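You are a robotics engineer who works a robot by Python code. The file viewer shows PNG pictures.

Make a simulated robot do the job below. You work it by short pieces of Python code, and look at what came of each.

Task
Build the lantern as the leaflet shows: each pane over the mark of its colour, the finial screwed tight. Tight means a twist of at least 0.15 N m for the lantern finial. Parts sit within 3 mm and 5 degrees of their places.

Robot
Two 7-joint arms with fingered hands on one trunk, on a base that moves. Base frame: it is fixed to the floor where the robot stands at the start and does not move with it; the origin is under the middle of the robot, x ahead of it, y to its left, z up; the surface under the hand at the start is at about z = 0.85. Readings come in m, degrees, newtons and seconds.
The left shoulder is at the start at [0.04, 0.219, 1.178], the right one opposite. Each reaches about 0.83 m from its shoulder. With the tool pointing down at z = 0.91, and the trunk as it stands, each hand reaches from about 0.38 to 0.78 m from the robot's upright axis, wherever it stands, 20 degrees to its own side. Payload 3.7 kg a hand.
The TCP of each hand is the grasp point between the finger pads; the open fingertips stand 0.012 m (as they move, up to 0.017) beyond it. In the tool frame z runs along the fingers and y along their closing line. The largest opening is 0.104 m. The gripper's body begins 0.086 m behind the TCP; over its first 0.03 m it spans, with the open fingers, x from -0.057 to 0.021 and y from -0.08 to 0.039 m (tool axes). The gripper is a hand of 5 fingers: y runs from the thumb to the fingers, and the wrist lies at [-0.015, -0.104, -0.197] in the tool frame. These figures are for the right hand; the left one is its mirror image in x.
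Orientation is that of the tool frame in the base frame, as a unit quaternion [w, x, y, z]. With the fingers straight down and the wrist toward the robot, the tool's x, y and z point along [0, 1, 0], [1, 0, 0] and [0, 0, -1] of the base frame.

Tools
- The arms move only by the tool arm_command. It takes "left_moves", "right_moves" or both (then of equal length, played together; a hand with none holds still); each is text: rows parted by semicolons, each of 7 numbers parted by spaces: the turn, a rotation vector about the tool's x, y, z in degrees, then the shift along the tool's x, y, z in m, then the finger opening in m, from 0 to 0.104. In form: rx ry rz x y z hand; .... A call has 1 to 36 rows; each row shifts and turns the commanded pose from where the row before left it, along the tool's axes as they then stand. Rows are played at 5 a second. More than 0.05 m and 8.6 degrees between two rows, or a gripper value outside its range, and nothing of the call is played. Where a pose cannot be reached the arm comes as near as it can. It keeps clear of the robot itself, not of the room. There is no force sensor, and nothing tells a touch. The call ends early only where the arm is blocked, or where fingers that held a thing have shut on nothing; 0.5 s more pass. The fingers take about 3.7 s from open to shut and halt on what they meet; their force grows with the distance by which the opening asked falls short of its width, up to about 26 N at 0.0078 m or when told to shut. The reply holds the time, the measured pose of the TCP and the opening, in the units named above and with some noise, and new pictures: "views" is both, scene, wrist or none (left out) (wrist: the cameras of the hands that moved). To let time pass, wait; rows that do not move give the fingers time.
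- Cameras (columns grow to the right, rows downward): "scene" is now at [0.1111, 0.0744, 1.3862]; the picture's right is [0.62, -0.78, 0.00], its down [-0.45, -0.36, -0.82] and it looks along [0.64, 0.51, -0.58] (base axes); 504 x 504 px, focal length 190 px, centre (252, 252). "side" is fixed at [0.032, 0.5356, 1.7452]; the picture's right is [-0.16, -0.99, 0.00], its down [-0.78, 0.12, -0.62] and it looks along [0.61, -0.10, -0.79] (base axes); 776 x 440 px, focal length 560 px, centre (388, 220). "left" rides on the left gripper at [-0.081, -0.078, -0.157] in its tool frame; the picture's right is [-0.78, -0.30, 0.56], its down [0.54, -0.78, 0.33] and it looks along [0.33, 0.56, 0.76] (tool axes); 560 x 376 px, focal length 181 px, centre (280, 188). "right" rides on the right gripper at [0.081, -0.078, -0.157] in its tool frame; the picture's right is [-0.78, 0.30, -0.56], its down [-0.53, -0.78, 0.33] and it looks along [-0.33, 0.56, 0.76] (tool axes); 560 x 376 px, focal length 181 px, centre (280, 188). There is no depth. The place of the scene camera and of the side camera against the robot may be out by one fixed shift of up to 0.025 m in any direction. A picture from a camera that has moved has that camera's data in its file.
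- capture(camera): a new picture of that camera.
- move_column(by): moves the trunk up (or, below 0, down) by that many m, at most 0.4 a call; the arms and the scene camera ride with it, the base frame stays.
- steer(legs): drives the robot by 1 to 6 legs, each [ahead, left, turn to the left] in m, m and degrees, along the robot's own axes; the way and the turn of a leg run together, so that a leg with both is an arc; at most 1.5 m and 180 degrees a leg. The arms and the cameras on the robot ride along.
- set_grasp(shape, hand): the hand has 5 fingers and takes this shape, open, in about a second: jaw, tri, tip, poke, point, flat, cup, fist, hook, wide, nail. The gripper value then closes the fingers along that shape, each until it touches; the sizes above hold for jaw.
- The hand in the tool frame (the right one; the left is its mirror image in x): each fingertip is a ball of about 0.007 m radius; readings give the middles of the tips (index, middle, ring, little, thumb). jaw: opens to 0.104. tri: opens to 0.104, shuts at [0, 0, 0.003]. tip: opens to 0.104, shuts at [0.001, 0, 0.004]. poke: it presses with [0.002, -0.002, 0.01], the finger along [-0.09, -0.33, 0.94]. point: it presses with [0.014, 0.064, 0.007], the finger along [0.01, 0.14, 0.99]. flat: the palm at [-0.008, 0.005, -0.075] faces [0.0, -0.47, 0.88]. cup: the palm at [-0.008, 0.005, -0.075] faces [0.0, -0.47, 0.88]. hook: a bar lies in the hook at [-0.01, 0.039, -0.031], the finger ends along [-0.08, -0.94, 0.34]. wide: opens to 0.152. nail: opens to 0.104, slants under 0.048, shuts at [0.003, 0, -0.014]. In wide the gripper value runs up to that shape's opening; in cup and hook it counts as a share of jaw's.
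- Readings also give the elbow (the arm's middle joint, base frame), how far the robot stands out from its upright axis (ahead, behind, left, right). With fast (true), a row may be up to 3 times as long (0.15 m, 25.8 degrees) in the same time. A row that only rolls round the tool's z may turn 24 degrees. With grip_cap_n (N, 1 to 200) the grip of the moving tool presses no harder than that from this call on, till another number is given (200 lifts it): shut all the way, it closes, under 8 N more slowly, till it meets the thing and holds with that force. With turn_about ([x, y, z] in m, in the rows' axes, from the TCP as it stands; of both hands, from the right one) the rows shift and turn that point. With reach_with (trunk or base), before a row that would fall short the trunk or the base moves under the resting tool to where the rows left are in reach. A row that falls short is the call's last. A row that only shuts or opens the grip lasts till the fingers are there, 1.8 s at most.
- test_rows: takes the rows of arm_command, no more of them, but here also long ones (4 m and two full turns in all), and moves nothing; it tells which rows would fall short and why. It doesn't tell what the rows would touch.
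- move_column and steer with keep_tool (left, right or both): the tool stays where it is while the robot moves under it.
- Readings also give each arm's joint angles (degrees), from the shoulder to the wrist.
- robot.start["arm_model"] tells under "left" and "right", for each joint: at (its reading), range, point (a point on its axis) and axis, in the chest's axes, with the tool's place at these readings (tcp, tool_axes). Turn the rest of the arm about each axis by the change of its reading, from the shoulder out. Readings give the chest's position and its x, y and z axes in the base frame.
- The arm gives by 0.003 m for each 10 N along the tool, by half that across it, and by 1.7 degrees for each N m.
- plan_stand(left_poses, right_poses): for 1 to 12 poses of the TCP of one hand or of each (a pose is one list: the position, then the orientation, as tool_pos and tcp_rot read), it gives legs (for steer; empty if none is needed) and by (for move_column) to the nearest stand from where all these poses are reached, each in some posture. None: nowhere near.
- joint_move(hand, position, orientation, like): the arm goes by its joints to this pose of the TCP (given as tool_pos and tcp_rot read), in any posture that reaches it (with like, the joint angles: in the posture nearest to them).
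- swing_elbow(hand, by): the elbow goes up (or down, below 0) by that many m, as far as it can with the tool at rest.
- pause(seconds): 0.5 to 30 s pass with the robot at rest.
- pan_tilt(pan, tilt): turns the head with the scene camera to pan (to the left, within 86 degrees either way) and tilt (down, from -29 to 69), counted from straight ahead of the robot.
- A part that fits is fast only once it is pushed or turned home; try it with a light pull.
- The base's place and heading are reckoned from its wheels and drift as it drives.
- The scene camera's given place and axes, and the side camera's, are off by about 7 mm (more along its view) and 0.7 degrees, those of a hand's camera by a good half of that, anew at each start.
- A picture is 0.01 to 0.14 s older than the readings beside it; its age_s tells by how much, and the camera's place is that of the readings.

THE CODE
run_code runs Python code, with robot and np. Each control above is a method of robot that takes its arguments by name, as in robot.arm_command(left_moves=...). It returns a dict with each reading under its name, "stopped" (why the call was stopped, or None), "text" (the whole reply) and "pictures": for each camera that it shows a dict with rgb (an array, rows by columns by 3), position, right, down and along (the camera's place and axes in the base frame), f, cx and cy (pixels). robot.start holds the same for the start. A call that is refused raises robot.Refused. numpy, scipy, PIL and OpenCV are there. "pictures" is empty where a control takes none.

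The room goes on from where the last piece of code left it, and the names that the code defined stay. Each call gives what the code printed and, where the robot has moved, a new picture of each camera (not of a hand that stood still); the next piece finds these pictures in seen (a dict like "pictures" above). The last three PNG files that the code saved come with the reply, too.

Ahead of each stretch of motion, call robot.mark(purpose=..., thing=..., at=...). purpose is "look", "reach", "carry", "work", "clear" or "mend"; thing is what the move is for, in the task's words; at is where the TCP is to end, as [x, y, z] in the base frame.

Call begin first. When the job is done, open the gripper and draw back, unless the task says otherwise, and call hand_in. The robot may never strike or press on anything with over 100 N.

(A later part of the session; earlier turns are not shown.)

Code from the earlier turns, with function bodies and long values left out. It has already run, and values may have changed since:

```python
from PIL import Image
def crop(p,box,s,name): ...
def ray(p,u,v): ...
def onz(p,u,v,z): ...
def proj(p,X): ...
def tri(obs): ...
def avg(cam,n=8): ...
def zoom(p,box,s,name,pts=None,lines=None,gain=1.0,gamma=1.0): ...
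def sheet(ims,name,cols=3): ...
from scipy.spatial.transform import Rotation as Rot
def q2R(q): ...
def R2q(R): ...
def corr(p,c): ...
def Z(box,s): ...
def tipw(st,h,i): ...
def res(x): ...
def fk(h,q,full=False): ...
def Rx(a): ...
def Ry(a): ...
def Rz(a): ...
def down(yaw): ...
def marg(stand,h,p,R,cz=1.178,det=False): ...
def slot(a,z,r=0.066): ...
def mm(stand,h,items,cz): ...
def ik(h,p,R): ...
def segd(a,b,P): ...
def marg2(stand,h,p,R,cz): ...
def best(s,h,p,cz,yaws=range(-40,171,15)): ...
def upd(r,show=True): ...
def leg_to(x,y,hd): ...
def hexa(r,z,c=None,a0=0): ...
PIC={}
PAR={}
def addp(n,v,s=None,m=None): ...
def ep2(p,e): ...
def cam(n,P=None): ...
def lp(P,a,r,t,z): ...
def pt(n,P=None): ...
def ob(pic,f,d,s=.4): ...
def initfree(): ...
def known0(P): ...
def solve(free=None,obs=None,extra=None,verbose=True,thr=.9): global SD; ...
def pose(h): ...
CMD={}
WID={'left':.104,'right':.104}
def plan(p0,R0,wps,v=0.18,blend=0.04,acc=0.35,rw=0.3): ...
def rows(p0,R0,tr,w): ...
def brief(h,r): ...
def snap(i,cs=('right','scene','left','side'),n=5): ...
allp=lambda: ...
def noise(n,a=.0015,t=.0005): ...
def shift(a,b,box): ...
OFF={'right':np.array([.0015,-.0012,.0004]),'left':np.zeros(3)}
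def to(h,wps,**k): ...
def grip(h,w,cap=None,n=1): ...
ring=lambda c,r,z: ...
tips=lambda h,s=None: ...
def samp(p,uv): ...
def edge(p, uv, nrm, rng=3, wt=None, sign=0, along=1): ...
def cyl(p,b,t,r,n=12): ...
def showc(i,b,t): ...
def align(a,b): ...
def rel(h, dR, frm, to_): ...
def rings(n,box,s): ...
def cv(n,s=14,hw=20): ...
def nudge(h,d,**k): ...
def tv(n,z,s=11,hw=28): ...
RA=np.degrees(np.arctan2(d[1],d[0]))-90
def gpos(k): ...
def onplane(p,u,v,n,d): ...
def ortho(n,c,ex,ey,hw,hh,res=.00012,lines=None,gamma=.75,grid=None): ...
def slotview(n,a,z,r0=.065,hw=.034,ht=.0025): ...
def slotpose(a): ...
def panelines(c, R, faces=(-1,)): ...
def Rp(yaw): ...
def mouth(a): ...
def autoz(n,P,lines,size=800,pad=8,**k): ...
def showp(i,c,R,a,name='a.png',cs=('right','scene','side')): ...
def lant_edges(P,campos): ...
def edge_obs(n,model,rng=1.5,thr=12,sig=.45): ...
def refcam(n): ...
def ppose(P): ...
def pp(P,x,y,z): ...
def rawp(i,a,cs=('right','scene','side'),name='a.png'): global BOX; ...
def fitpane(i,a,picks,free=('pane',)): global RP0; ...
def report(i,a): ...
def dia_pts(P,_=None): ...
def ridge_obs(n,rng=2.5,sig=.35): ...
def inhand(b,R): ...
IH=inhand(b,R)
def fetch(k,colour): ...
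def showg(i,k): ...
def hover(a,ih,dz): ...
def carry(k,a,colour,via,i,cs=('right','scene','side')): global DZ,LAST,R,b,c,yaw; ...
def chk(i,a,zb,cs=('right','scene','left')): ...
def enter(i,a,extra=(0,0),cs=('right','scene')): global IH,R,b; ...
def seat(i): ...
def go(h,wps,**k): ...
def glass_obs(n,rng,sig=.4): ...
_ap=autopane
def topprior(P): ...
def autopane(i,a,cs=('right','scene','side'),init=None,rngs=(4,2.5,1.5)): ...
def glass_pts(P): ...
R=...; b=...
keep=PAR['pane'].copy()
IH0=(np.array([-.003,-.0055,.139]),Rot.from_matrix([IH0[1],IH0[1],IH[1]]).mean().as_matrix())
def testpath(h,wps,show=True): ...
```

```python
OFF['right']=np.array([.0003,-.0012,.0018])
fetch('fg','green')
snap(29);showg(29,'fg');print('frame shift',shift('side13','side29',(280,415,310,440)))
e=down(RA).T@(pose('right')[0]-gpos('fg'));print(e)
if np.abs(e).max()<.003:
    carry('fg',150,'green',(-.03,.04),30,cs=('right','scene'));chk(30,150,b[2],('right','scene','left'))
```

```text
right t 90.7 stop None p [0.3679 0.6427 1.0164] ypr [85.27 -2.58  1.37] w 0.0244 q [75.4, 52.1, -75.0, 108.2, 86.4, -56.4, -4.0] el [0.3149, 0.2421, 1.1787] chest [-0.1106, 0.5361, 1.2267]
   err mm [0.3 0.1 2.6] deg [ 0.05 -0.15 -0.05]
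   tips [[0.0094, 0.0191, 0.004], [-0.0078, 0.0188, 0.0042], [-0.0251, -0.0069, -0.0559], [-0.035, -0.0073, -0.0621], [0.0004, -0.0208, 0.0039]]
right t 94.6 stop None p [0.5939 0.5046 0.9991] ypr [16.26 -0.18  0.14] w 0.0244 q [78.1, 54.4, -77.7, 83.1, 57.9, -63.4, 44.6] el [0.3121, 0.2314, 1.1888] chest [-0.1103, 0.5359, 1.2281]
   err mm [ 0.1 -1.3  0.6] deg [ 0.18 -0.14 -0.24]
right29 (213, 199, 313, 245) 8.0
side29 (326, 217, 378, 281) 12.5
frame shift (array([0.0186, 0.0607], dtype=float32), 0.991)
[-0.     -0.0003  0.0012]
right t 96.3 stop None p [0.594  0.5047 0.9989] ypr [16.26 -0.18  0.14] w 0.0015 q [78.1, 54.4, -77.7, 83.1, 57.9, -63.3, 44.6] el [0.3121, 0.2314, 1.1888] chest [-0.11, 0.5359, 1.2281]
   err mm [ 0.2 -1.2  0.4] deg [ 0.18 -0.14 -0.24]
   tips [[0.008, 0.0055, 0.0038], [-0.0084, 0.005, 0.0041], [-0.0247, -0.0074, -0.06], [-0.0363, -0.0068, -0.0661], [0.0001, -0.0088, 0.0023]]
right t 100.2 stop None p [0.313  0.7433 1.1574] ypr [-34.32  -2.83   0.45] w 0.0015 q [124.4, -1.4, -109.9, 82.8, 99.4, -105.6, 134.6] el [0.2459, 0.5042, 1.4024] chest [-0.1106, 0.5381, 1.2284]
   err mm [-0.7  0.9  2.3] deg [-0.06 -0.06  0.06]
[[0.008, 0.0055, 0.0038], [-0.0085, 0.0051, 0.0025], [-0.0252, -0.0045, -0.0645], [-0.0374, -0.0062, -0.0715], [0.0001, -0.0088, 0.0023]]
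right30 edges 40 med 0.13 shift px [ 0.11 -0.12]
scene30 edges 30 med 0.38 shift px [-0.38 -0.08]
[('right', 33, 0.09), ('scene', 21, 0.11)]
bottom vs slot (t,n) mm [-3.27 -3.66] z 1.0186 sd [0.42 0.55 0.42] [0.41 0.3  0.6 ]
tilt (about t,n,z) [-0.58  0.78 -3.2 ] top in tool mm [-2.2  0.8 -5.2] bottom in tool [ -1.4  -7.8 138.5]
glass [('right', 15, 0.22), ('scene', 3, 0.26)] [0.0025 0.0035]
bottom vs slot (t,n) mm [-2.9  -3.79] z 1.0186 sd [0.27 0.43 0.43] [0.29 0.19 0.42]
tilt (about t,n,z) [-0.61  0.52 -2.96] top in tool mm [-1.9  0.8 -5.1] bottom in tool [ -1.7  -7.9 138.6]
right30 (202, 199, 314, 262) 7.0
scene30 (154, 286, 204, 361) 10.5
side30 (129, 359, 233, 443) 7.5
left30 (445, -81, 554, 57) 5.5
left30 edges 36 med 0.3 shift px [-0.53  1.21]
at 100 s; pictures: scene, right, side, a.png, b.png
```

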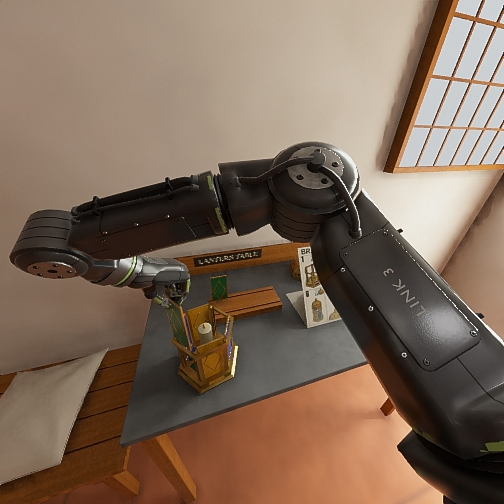

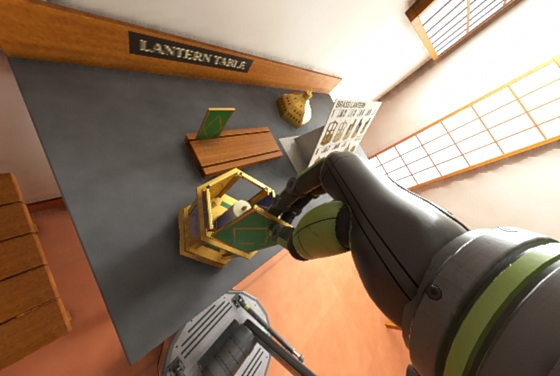

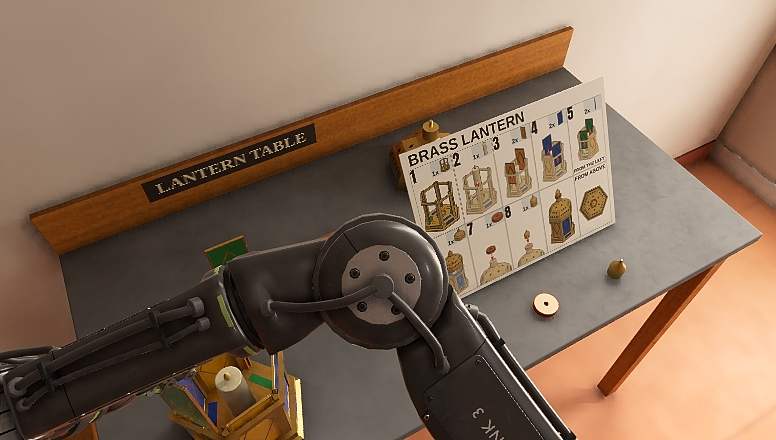

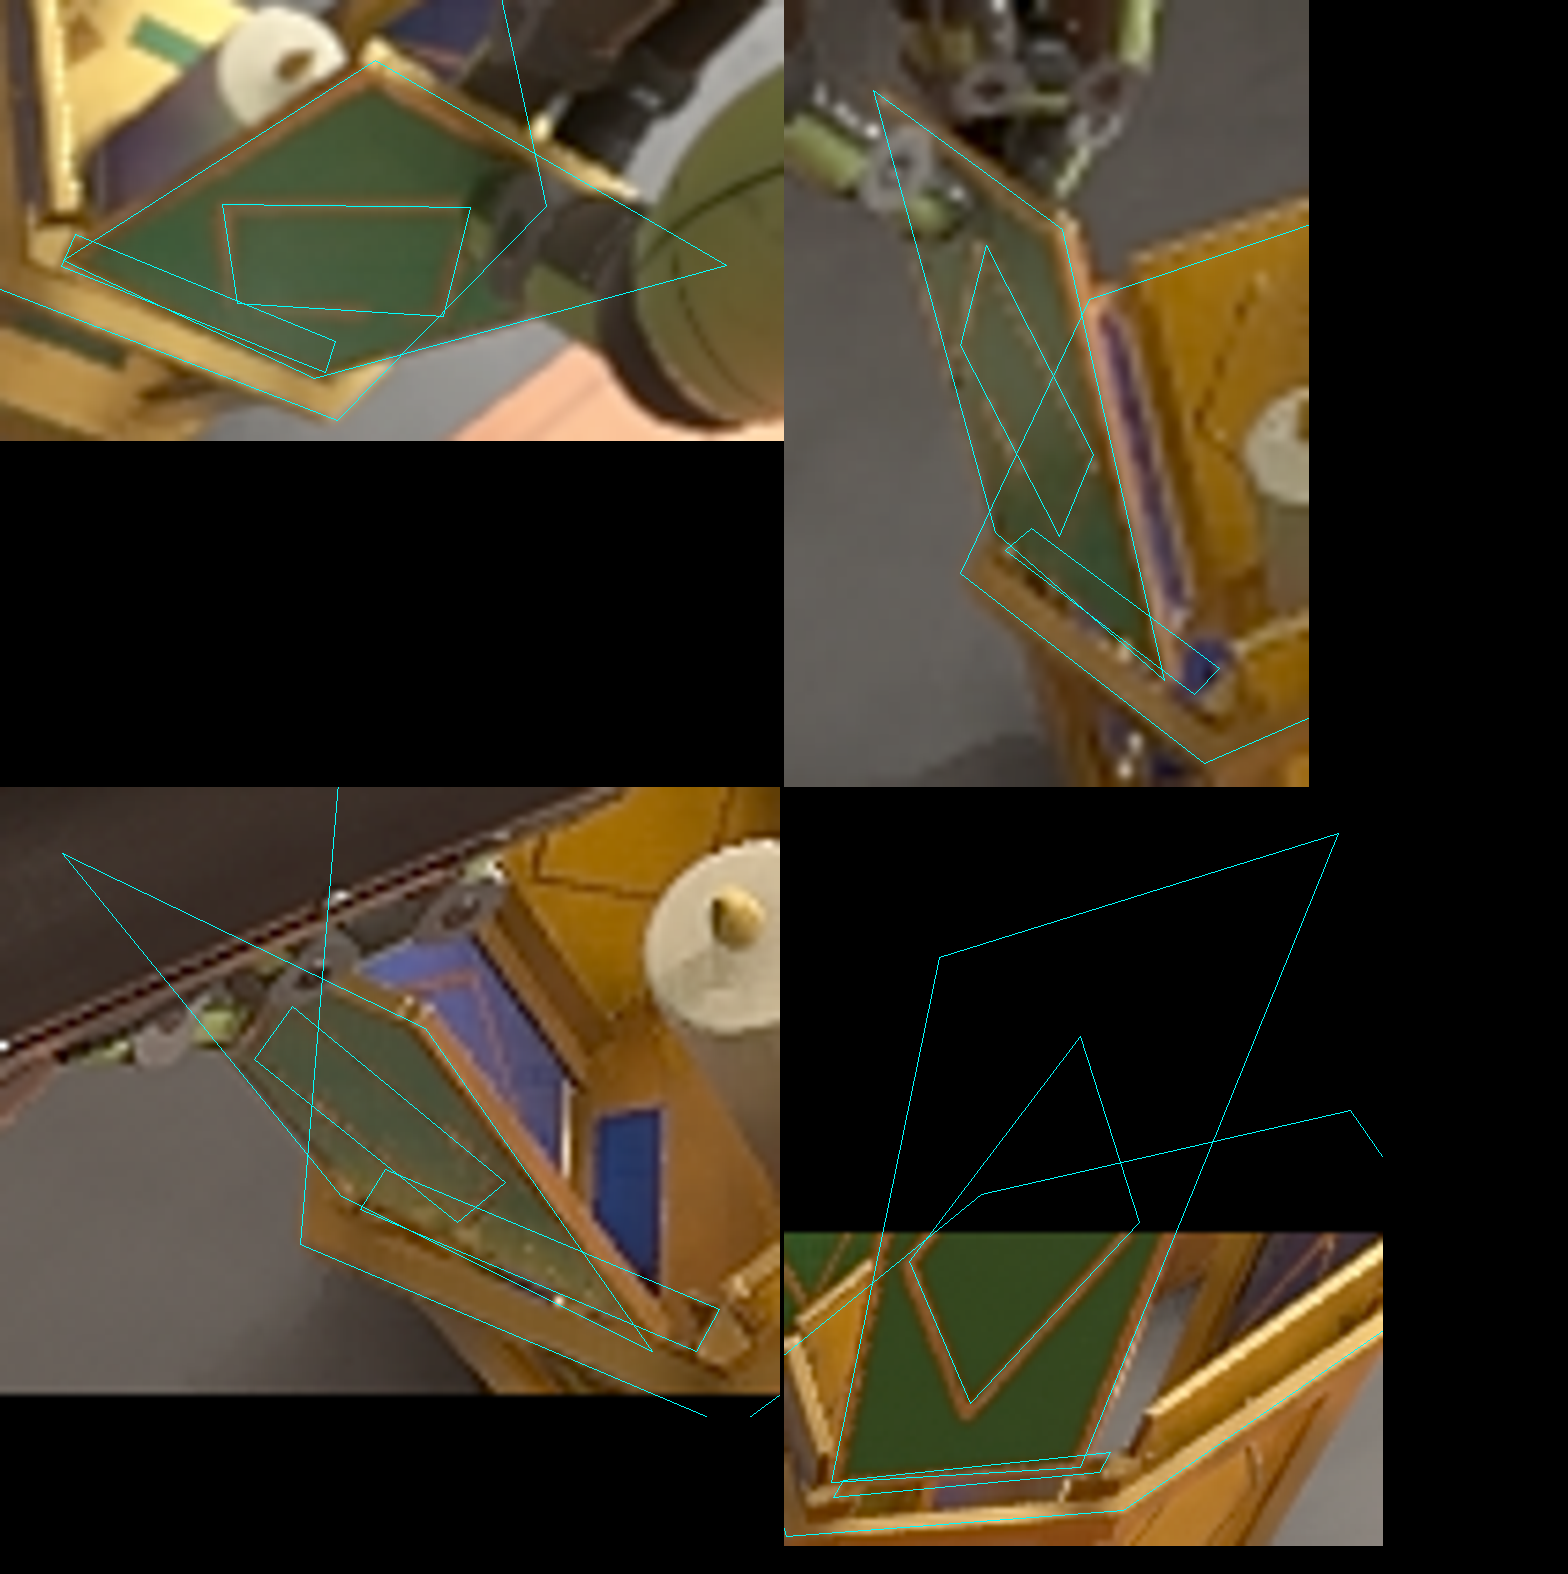

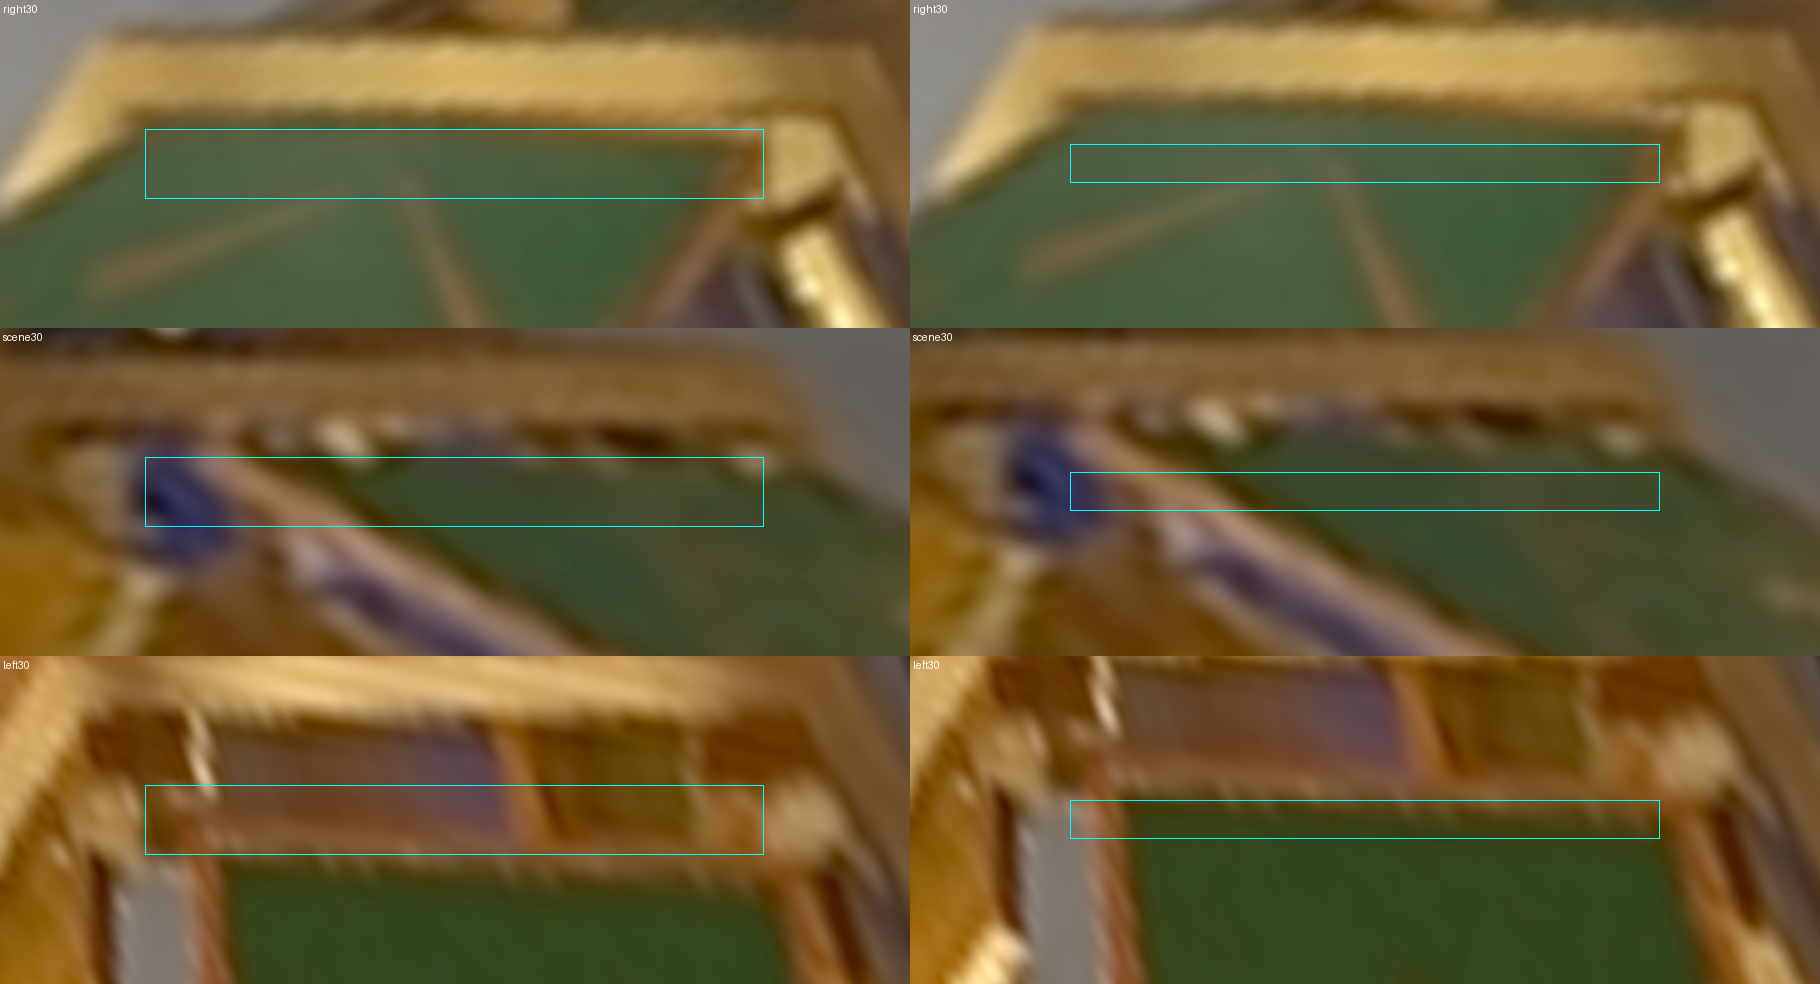

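```python
if enter(31,150,(.0002,0),cs=('right','scene')): seat(32)
sheet([zoom(cam('right30'),(262,75,332,145),12,None,gamma=.85),zoom(cam('right32'),(262,45,342,125),10,None,gamma=.85) if 'right32' in PIC else Image.new('RGB',(10,10))],'b.png',2)
```

```text
right t 102.8 stop None p [0.3155 0.7381 1.137 ] ypr [-32.11  -3.35   0.37] w 0.0014 q [122.8, -0.4, -110.7, 86.2, 97.2, -103.5, 135.5] el [0.2528, 0.5, 1.3956] chest [-0.1108, 0.538, 1.2284]
   err mm [ 0.7 -1.2  2.2] deg [ 0.2  -0.24 -0.1 ]
right31 edges 42 med 0.27 shift px [ 0.34 -0.36]
scene31 edges 30 med 0.36 shift px [0.34 0.14]
[('right', 28, 0.16), ('scene', 21, 0.33)]
bottom vs slot (t,n) mm [1.   1.15] z 1.0002 sd [0.68 0.53 0.37] [0.4  0.46 0.63]
tilt (about t,n,z) [ 0.73 -0.64 -0.56] top in tool mm [ 0.3 -2.4 -7.3] bottom in tool [ -2.2  -8.9 136.5]
glass [('right', 10, 0.13), ('scene', 0, nan)] [0.0025 0.0035]
bottom vs slot (t,n) mm [0.31 0.72] z 1.0001 sd [0.47 0.45 0.43] [0.33 0.32 0.54]
tilt (about t,n,z) [ 0.33  0.06 -0.04] top in tool mm [-0.8 -1.8 -7.2] bottom in tool [ -1.5  -9.4 136.6]
right31 (203, 200, 314, 262) 7.0
scene31 (157, 293, 205, 363) 11.0
side31 (136, 366, 233, 444) 8.0
right t 105.7 stop None p [0.3161 0.7394 1.0173] ypr [-32.12  -3.41   0.73] w 0.0009 q [106.8, -0.8, -113.0, 89.2, 84.3, -100.7, 145.0] el [0.2838, 0.5189, 1.3135] chest [-0.1134, 0.5393, 1.2292]
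   err mm [ 1.1 -0.1  4.1] deg [ 0.47 -0.48 -0.09]
bottom z by hand 0.8797053279140836 frame shift (array([0.0303, 0.1063], dtype=float32), 0.986)
at 106 s; pictures: scene, right, side, a.png, b.png
```

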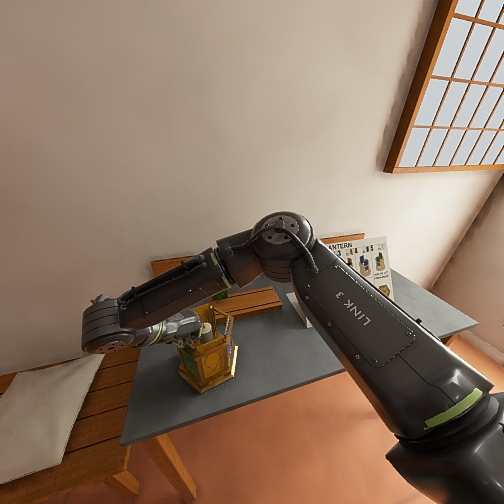

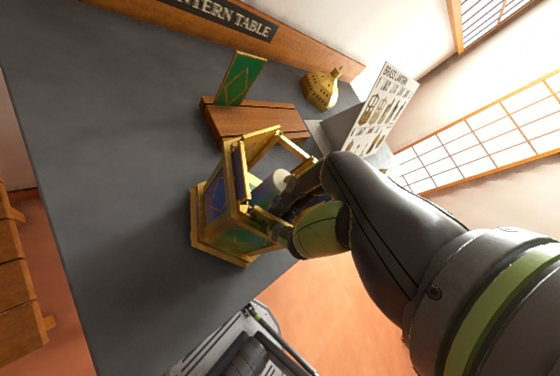

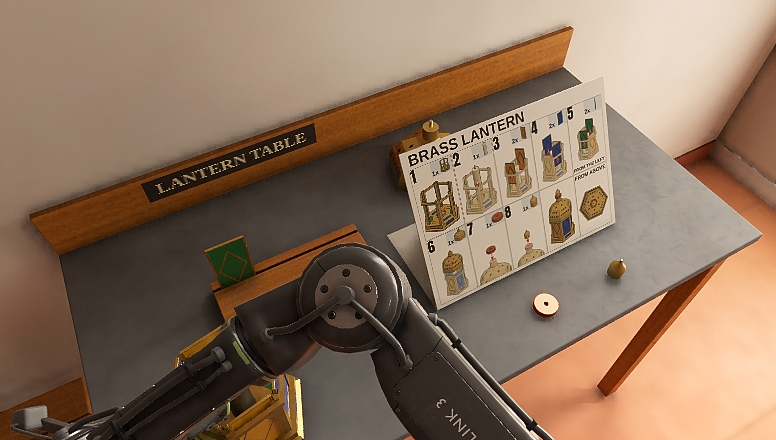

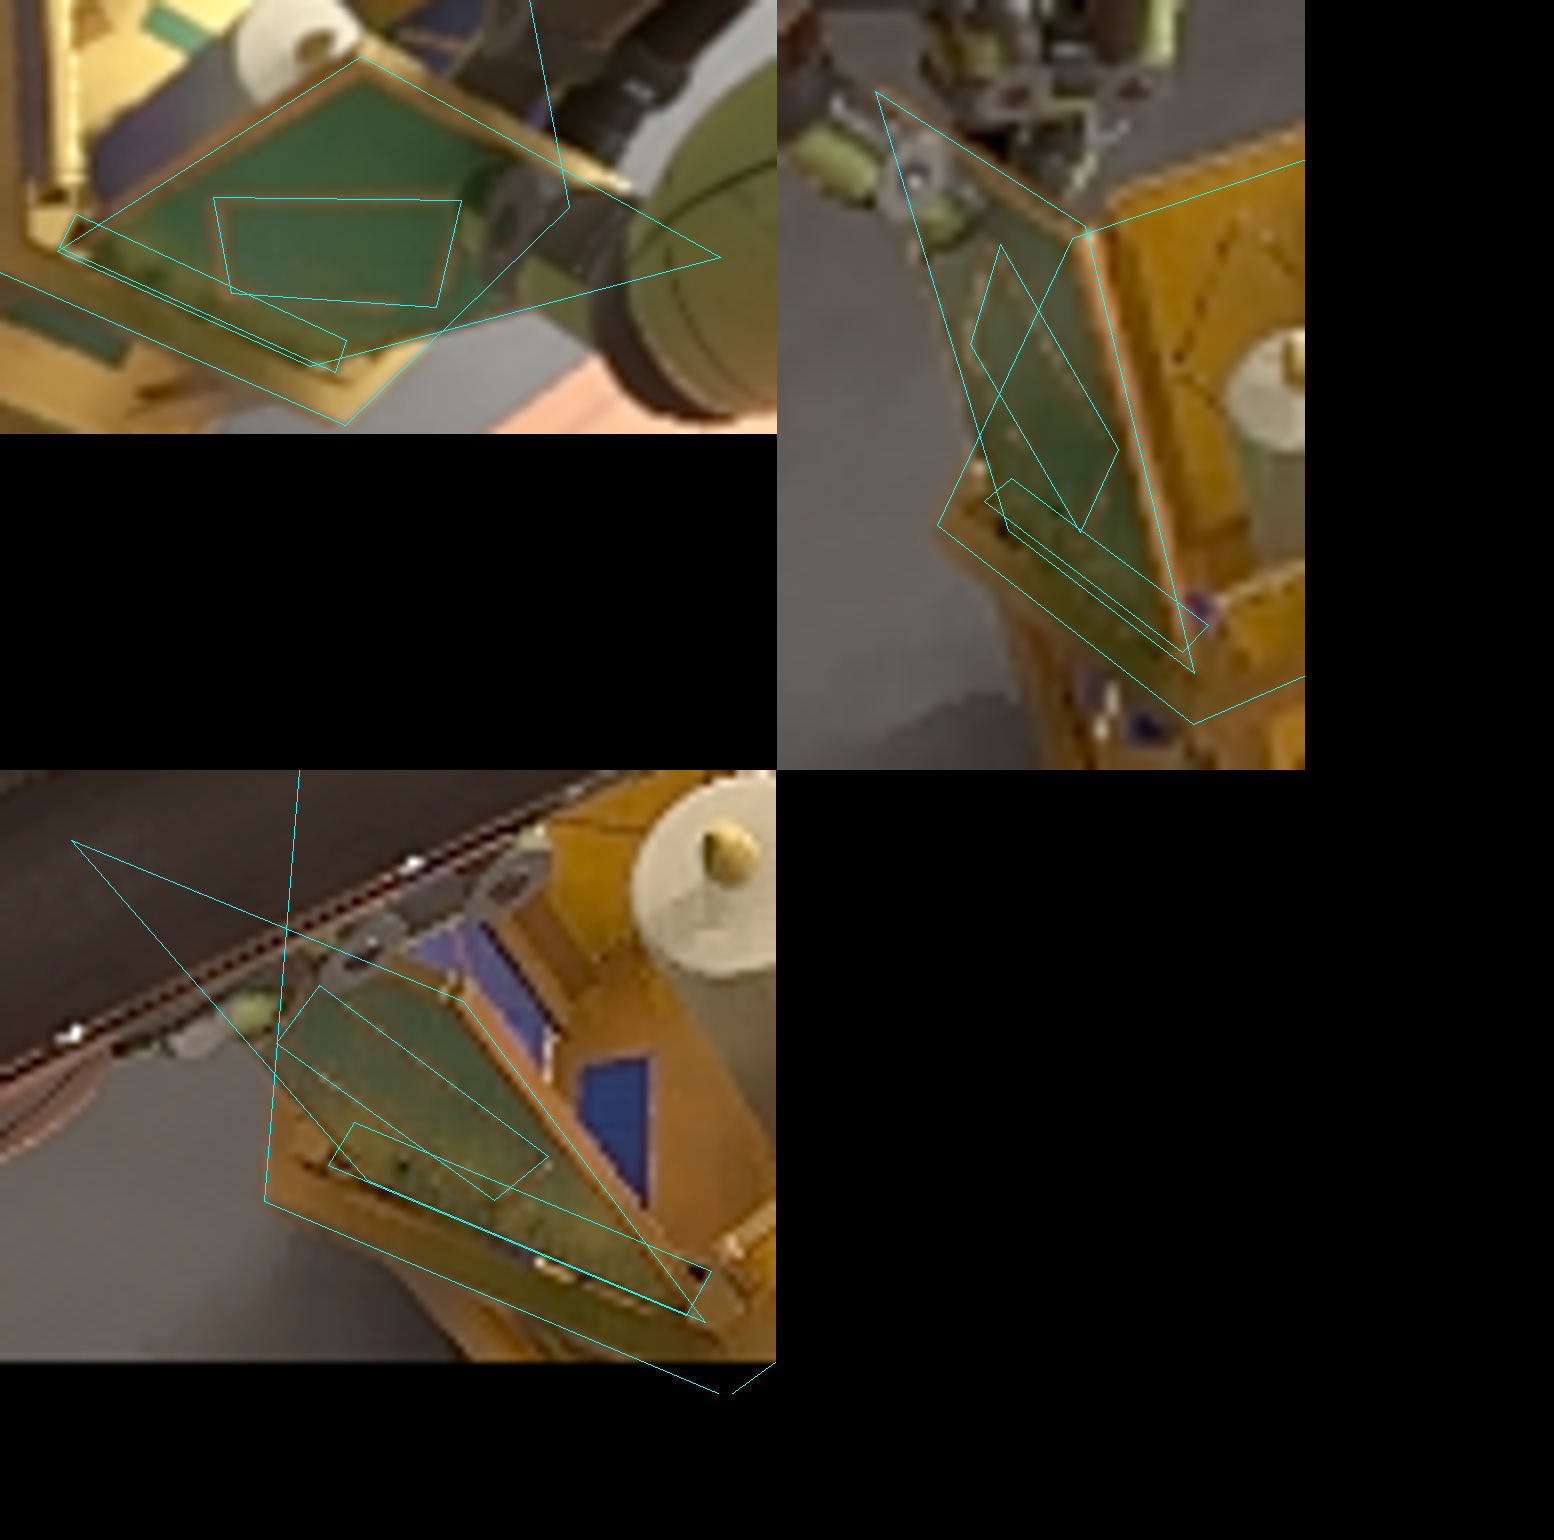

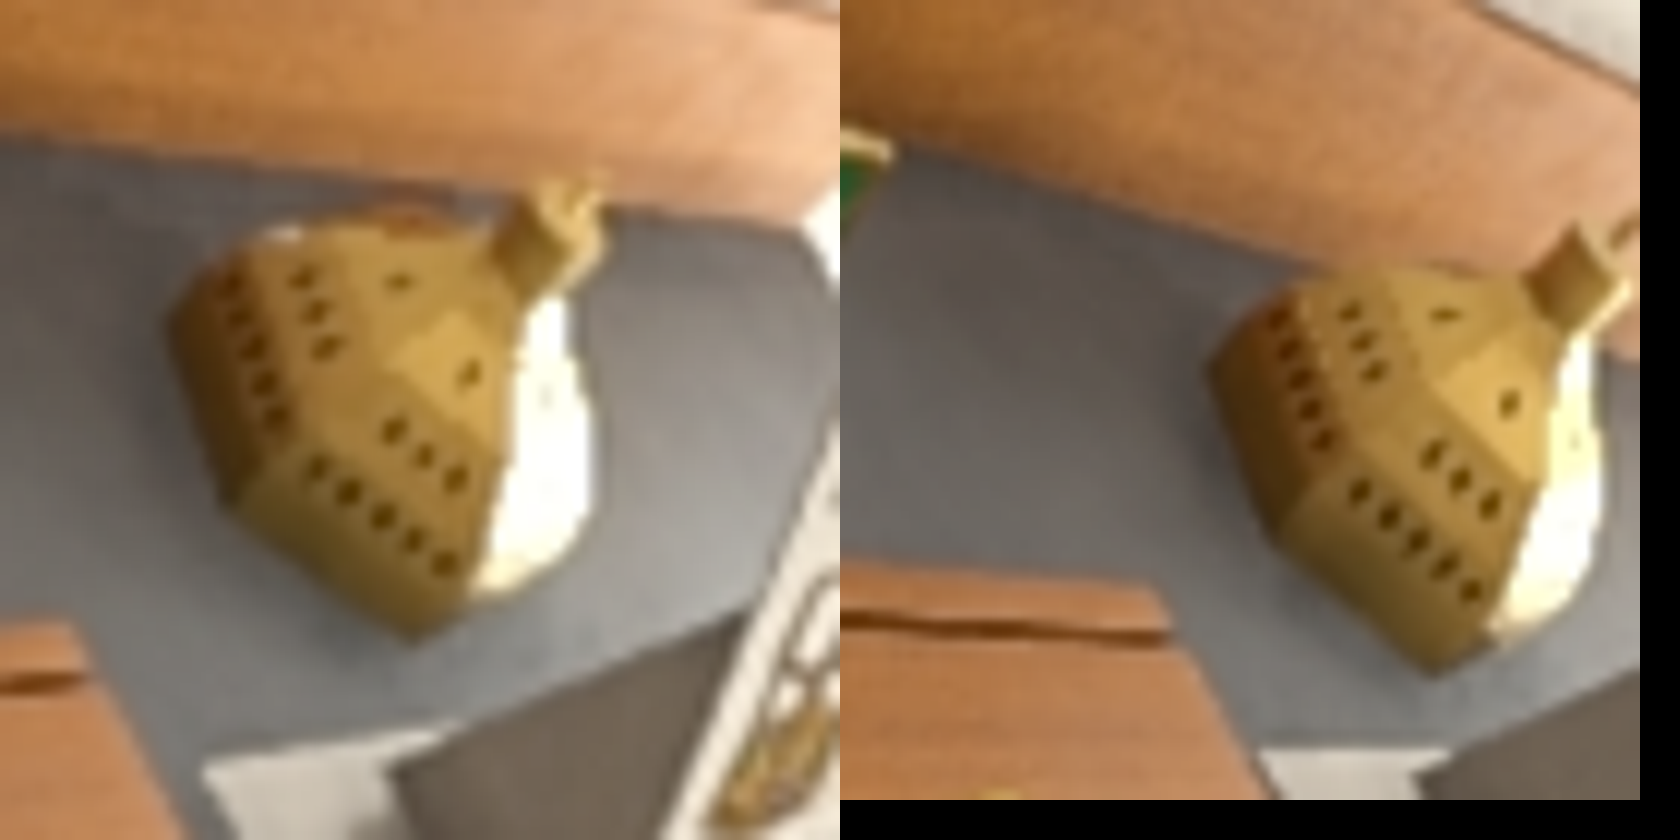

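```python
IH0=(np.array([-.0025,-.0062,.139]),Rot.from_matrix([IH0[1],IH0[1],IH[1]]).mean().as_matrix())
OFF['right']=np.array([.0003,-.0005,.0022])
fetch('bg','green')
snap(33);showg(33,'bg');print('frame shift',shift('side13','side33',(280,415,310,440)))
e=down(RA).T@(pose('right')[0]-gpos('bg'));print(e)
if np.abs(e).max()<.003:
    carry('bg',330,'green',(-.06,-.02),34,cs=('right','scene'));chk(34,330,b[2],('right','scene','side'))
```

```text
right t 107.2 stop None p [0.315  0.7384 1.0136] ypr [-32.11  -3.35   0.37] w 0.027 q [106.5, -0.9, -113.2, 89.2, 84.3, -100.5, 145.2] el [0.284, 0.522, 1.3089] chest [-0.1119, 0.5391, 1.229]
   err mm [-0.  -1.1  0.4] deg [ 0.2  -0.24 -0.1 ]
   tips [[0.009, 0.0191, 0.0041], [-0.0091, 0.0197, 0.0035], [-0.0246, -0.0057, -0.0579], [-0.0371, -0.0083, -0.064], [0.0002, -0.0199, 0.0015]]
right t 110.8 stop None p [0.608  0.7125 0.9987] ypr [16.67 -0.21 -0.28] w 0.027 q [94.2, 16.2, -109.6, 46.9, 76.9, -52.8, 51.4] el [0.3346, 0.4376, 1.2449] chest [-0.1104, 0.5379, 1.2295]
   err mm [ 0.6 -2.1  0.6] deg [-0.21 -0.28  0.17]
right33 (212, 201, 312, 245) 8.0
side33 (197, 227, 252, 292) 12.0
frame shift (array([0.0333, 0.0162], dtype=float32), 0.99)
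[-0.0016 -0.0003  0.0016]
right t 112.7 stop None p [0.608  0.7129 0.9985] ypr [16.67 -0.23 -0.12] w 0.0 q [94.2, 16.2, -109.6, 47.0, 76.9, -52.8, 51.5] el [0.3346, 0.4376, 1.2449] chest [-0.1101, 0.5379, 1.2295]
   err mm [ 0.6 -1.7  0.4] deg [-0.05 -0.25  0.17]
   tips [[0.008, 0.004, 0.0043], [-0.0087, 0.0048, 0.0024], [-0.026, -0.0069, -0.0599], [-0.0359, -0.0076, -0.0648], [0.0002, -0.0091, 0.0029]]
right t 116.2 stop None p [0.4257 0.6739 1.1547] ypr [-33.14  -3.25   0.46] w 0.0 q [121.3, 14.0, -112.9, 83.8, 87.6, -101.6, 120.8] el [0.2938, 0.4292, 1.3868] chest [-0.1112, 0.5375, 1.2288]
   err mm [ 0.2 -2.  -0.1] deg [-0.01 -0.3   0.23]
[[0.0085, 0.0033, 0.0038], [-0.0087, 0.0048, 0.0024], [-0.0246, -0.0034, -0.0654], [-0.0373, -0.0053, -0.0694], [-0.0001, -0.0093, 0.0031]]
right34 edges 71 med 0.38 shift px [-0.15 -0.15]
scene34 edges 30 med 0.42 shift px [1.12 0.01]
[('right', 28, 0.24), ('scene', 36, 0.31)]
bottom vs slot (t,n) mm [ 0.5  -4.29] z 1.021 sd [1.49 0.43 0.35] [0.35 0.79 1.41]
tilt (about t,n,z) [-0.01 -1.29 -0.25] top in tool mm [  1.3  -3.4 -10.4] bottom in tool [ -3.1 -11.4 133.3]
glass [('right', 0, nan), ('scene', 8, 0.24)] [0.0025 0.0035]
bottom vs slot (t,n) mm [ 2.54 -7.81] z 1.0207 sd [1.28 0.49 0.42] [0.36 0.72 0.9 ]
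tilt (about t,n,z) [-1.8  -2.37 -3.16] top in tool mm [ 1.9 -2.3 -9.9] bottom in tool [ -5.3 -14.8 133.4]
right34 (200, 198, 312, 266) 7.0
scene34 (197, 259, 239, 326) 11.5
side34 (192, 266, 281, 357) 8.5
left34 (475, -174, 602, 4) 4.0
side34 edges 40 med 0.24 shift px [ 0.02 -0.01]
at 116 s; pictures: scene, right, side, a.png, b.png
```

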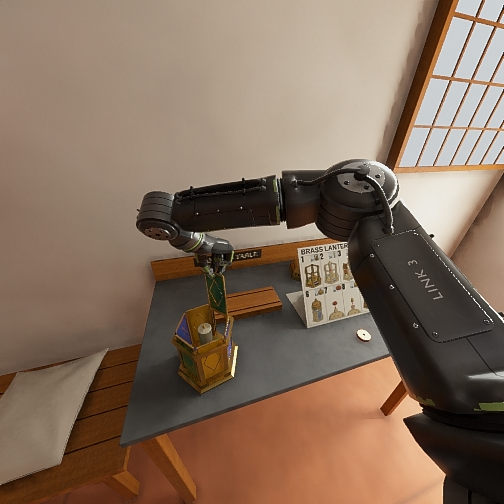

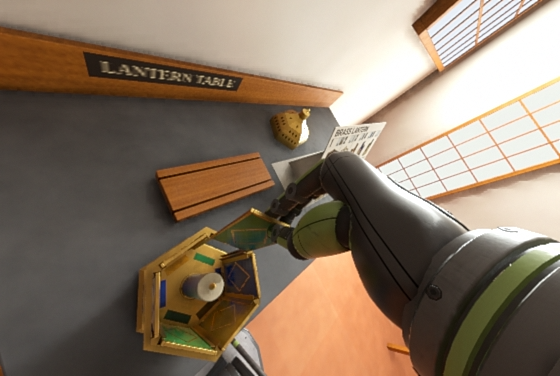

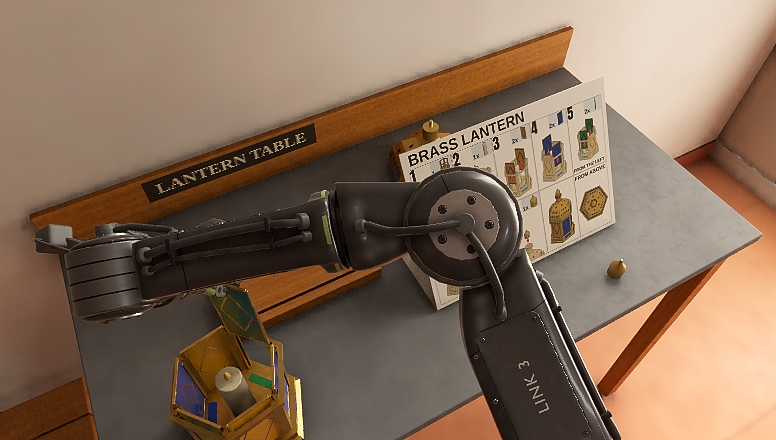

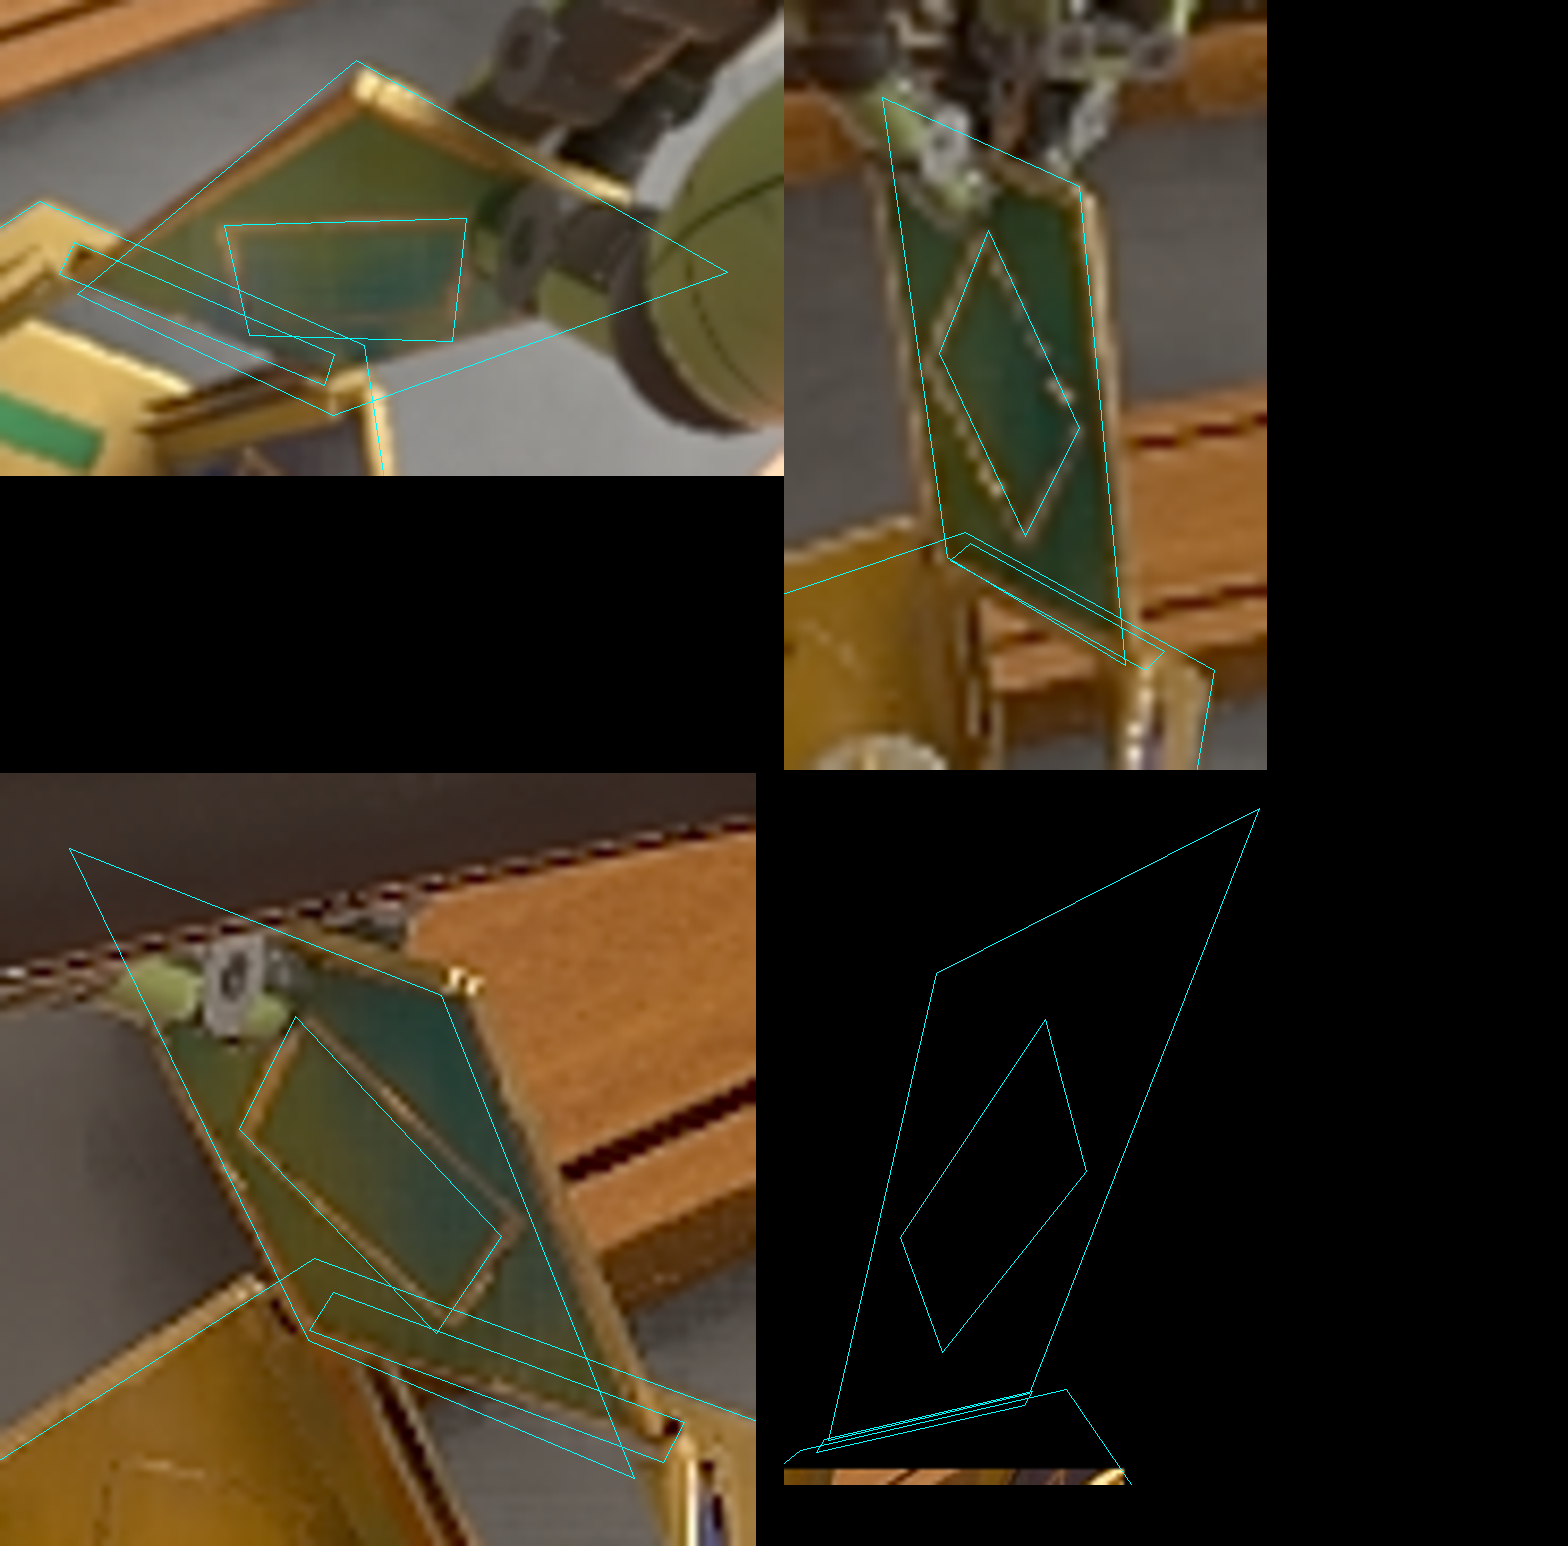

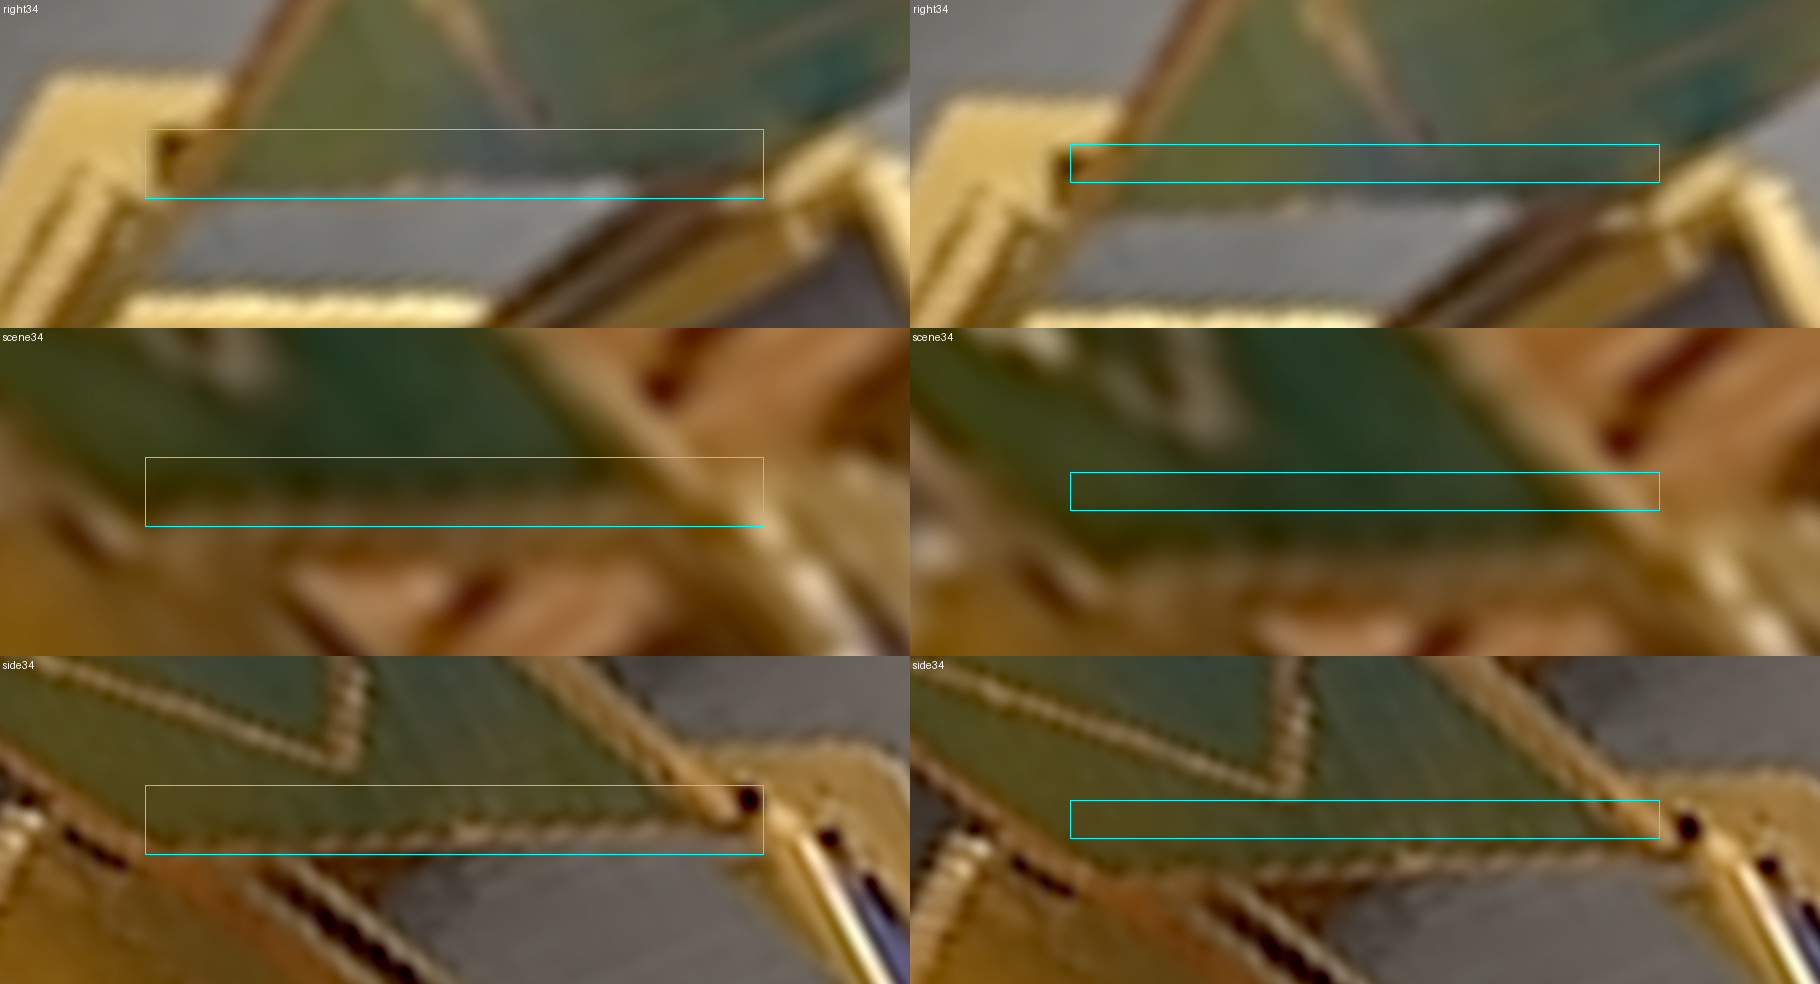

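```python
BOX=dict(right=Z((200,198),7),side=lambda x,y:Z((192,266),8.5)(x,y-773),scene=lambda x,y:Z((197,259),11.5)(x-784,y))
PAR['n_side34']=PAR['n_side13'].copy();PAR['n_scene34']*=0
_le=lant_edges
def lant_edges(P,campos):
    E=[]
    for e in _le(P,campos):
        if e[2]=='r':
            n=e[0]-np.r_[P['L'][:2],e[0][2]];n=np.cross(e[1],[0,0,1.]);n/=np.linalg.norm(n);d=campos-e[0]
            if -(d@n)/d[2]>0.3: continue
        E.append(e)
    return E
PAR['n_right34']*=0;refcam('right34')
b,R=fitpane(34,330,dict(right=dict(dL=(222,228),dB=(243,323),dR=(447,322),dT=(467,217),cBL=(72,278),cTL=(360,75)),side=dict(dT=(300,1022),dL=(248,1135),dR=(516,1222),dB=(452,1323),cTR=(475,988),cBL=(305,1340),cBR=(650,1442)),scene=dict(dT=(985,232),dL=(932,360),dR=(1080,420),dB=(1025,540))))
keep=PAR['pane'].copy();_ap(34,330,('right',),rngs=(1.5,));PAR['pane']=keep
showp(34,b,R,330);chk(34,330,b[2],('right','scene','side'))
```

```text
right34 edges 58 med 0.23 shift px [ 0.04 -0.25]
cost 18.920236391040447 40
  big right34 dB [ 0.  -0.8]
  big right34 dT [0.6 0.1]
  big side34 cBL [ 0.7 -1.4]
  big scene34 dR [-0.   0.8]
bottom vs slot (t,n) mm [ 0.6 -1.9] z 1.0173 sd [0.39 0.31 0.37] [0.21 0.22 0.44]
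tilt (about t,n,z) [ 0.5  -1.05  1.67] top in tool mm [ 0.6 -2.5 -6.7] bottom in tool [ -3.1  -9.2 137.1]
right34 edges 58 med 0.25 shift px [ 0.05 -0.25]
[('right', 28, 0.1)]
bottom vs slot (t,n) mm [ 0.05 -2.32] z 1.017 sd [0.69 0.52 1.06] [0.43 0.47 0.82]
tilt (about t,n,z) [-0.08 -0.03  2.35] top in tool mm [-1.3 -1.3 -6.4] bottom in tool [ -2.6  -9.7 137.4]
right34 (200, 202, 312, 261) 7.0
scene34 (196, 260, 238, 326) 12.0
side34 (192, 270, 281, 356) 8.5
at 116 s; pictures: a.png, b.png
```

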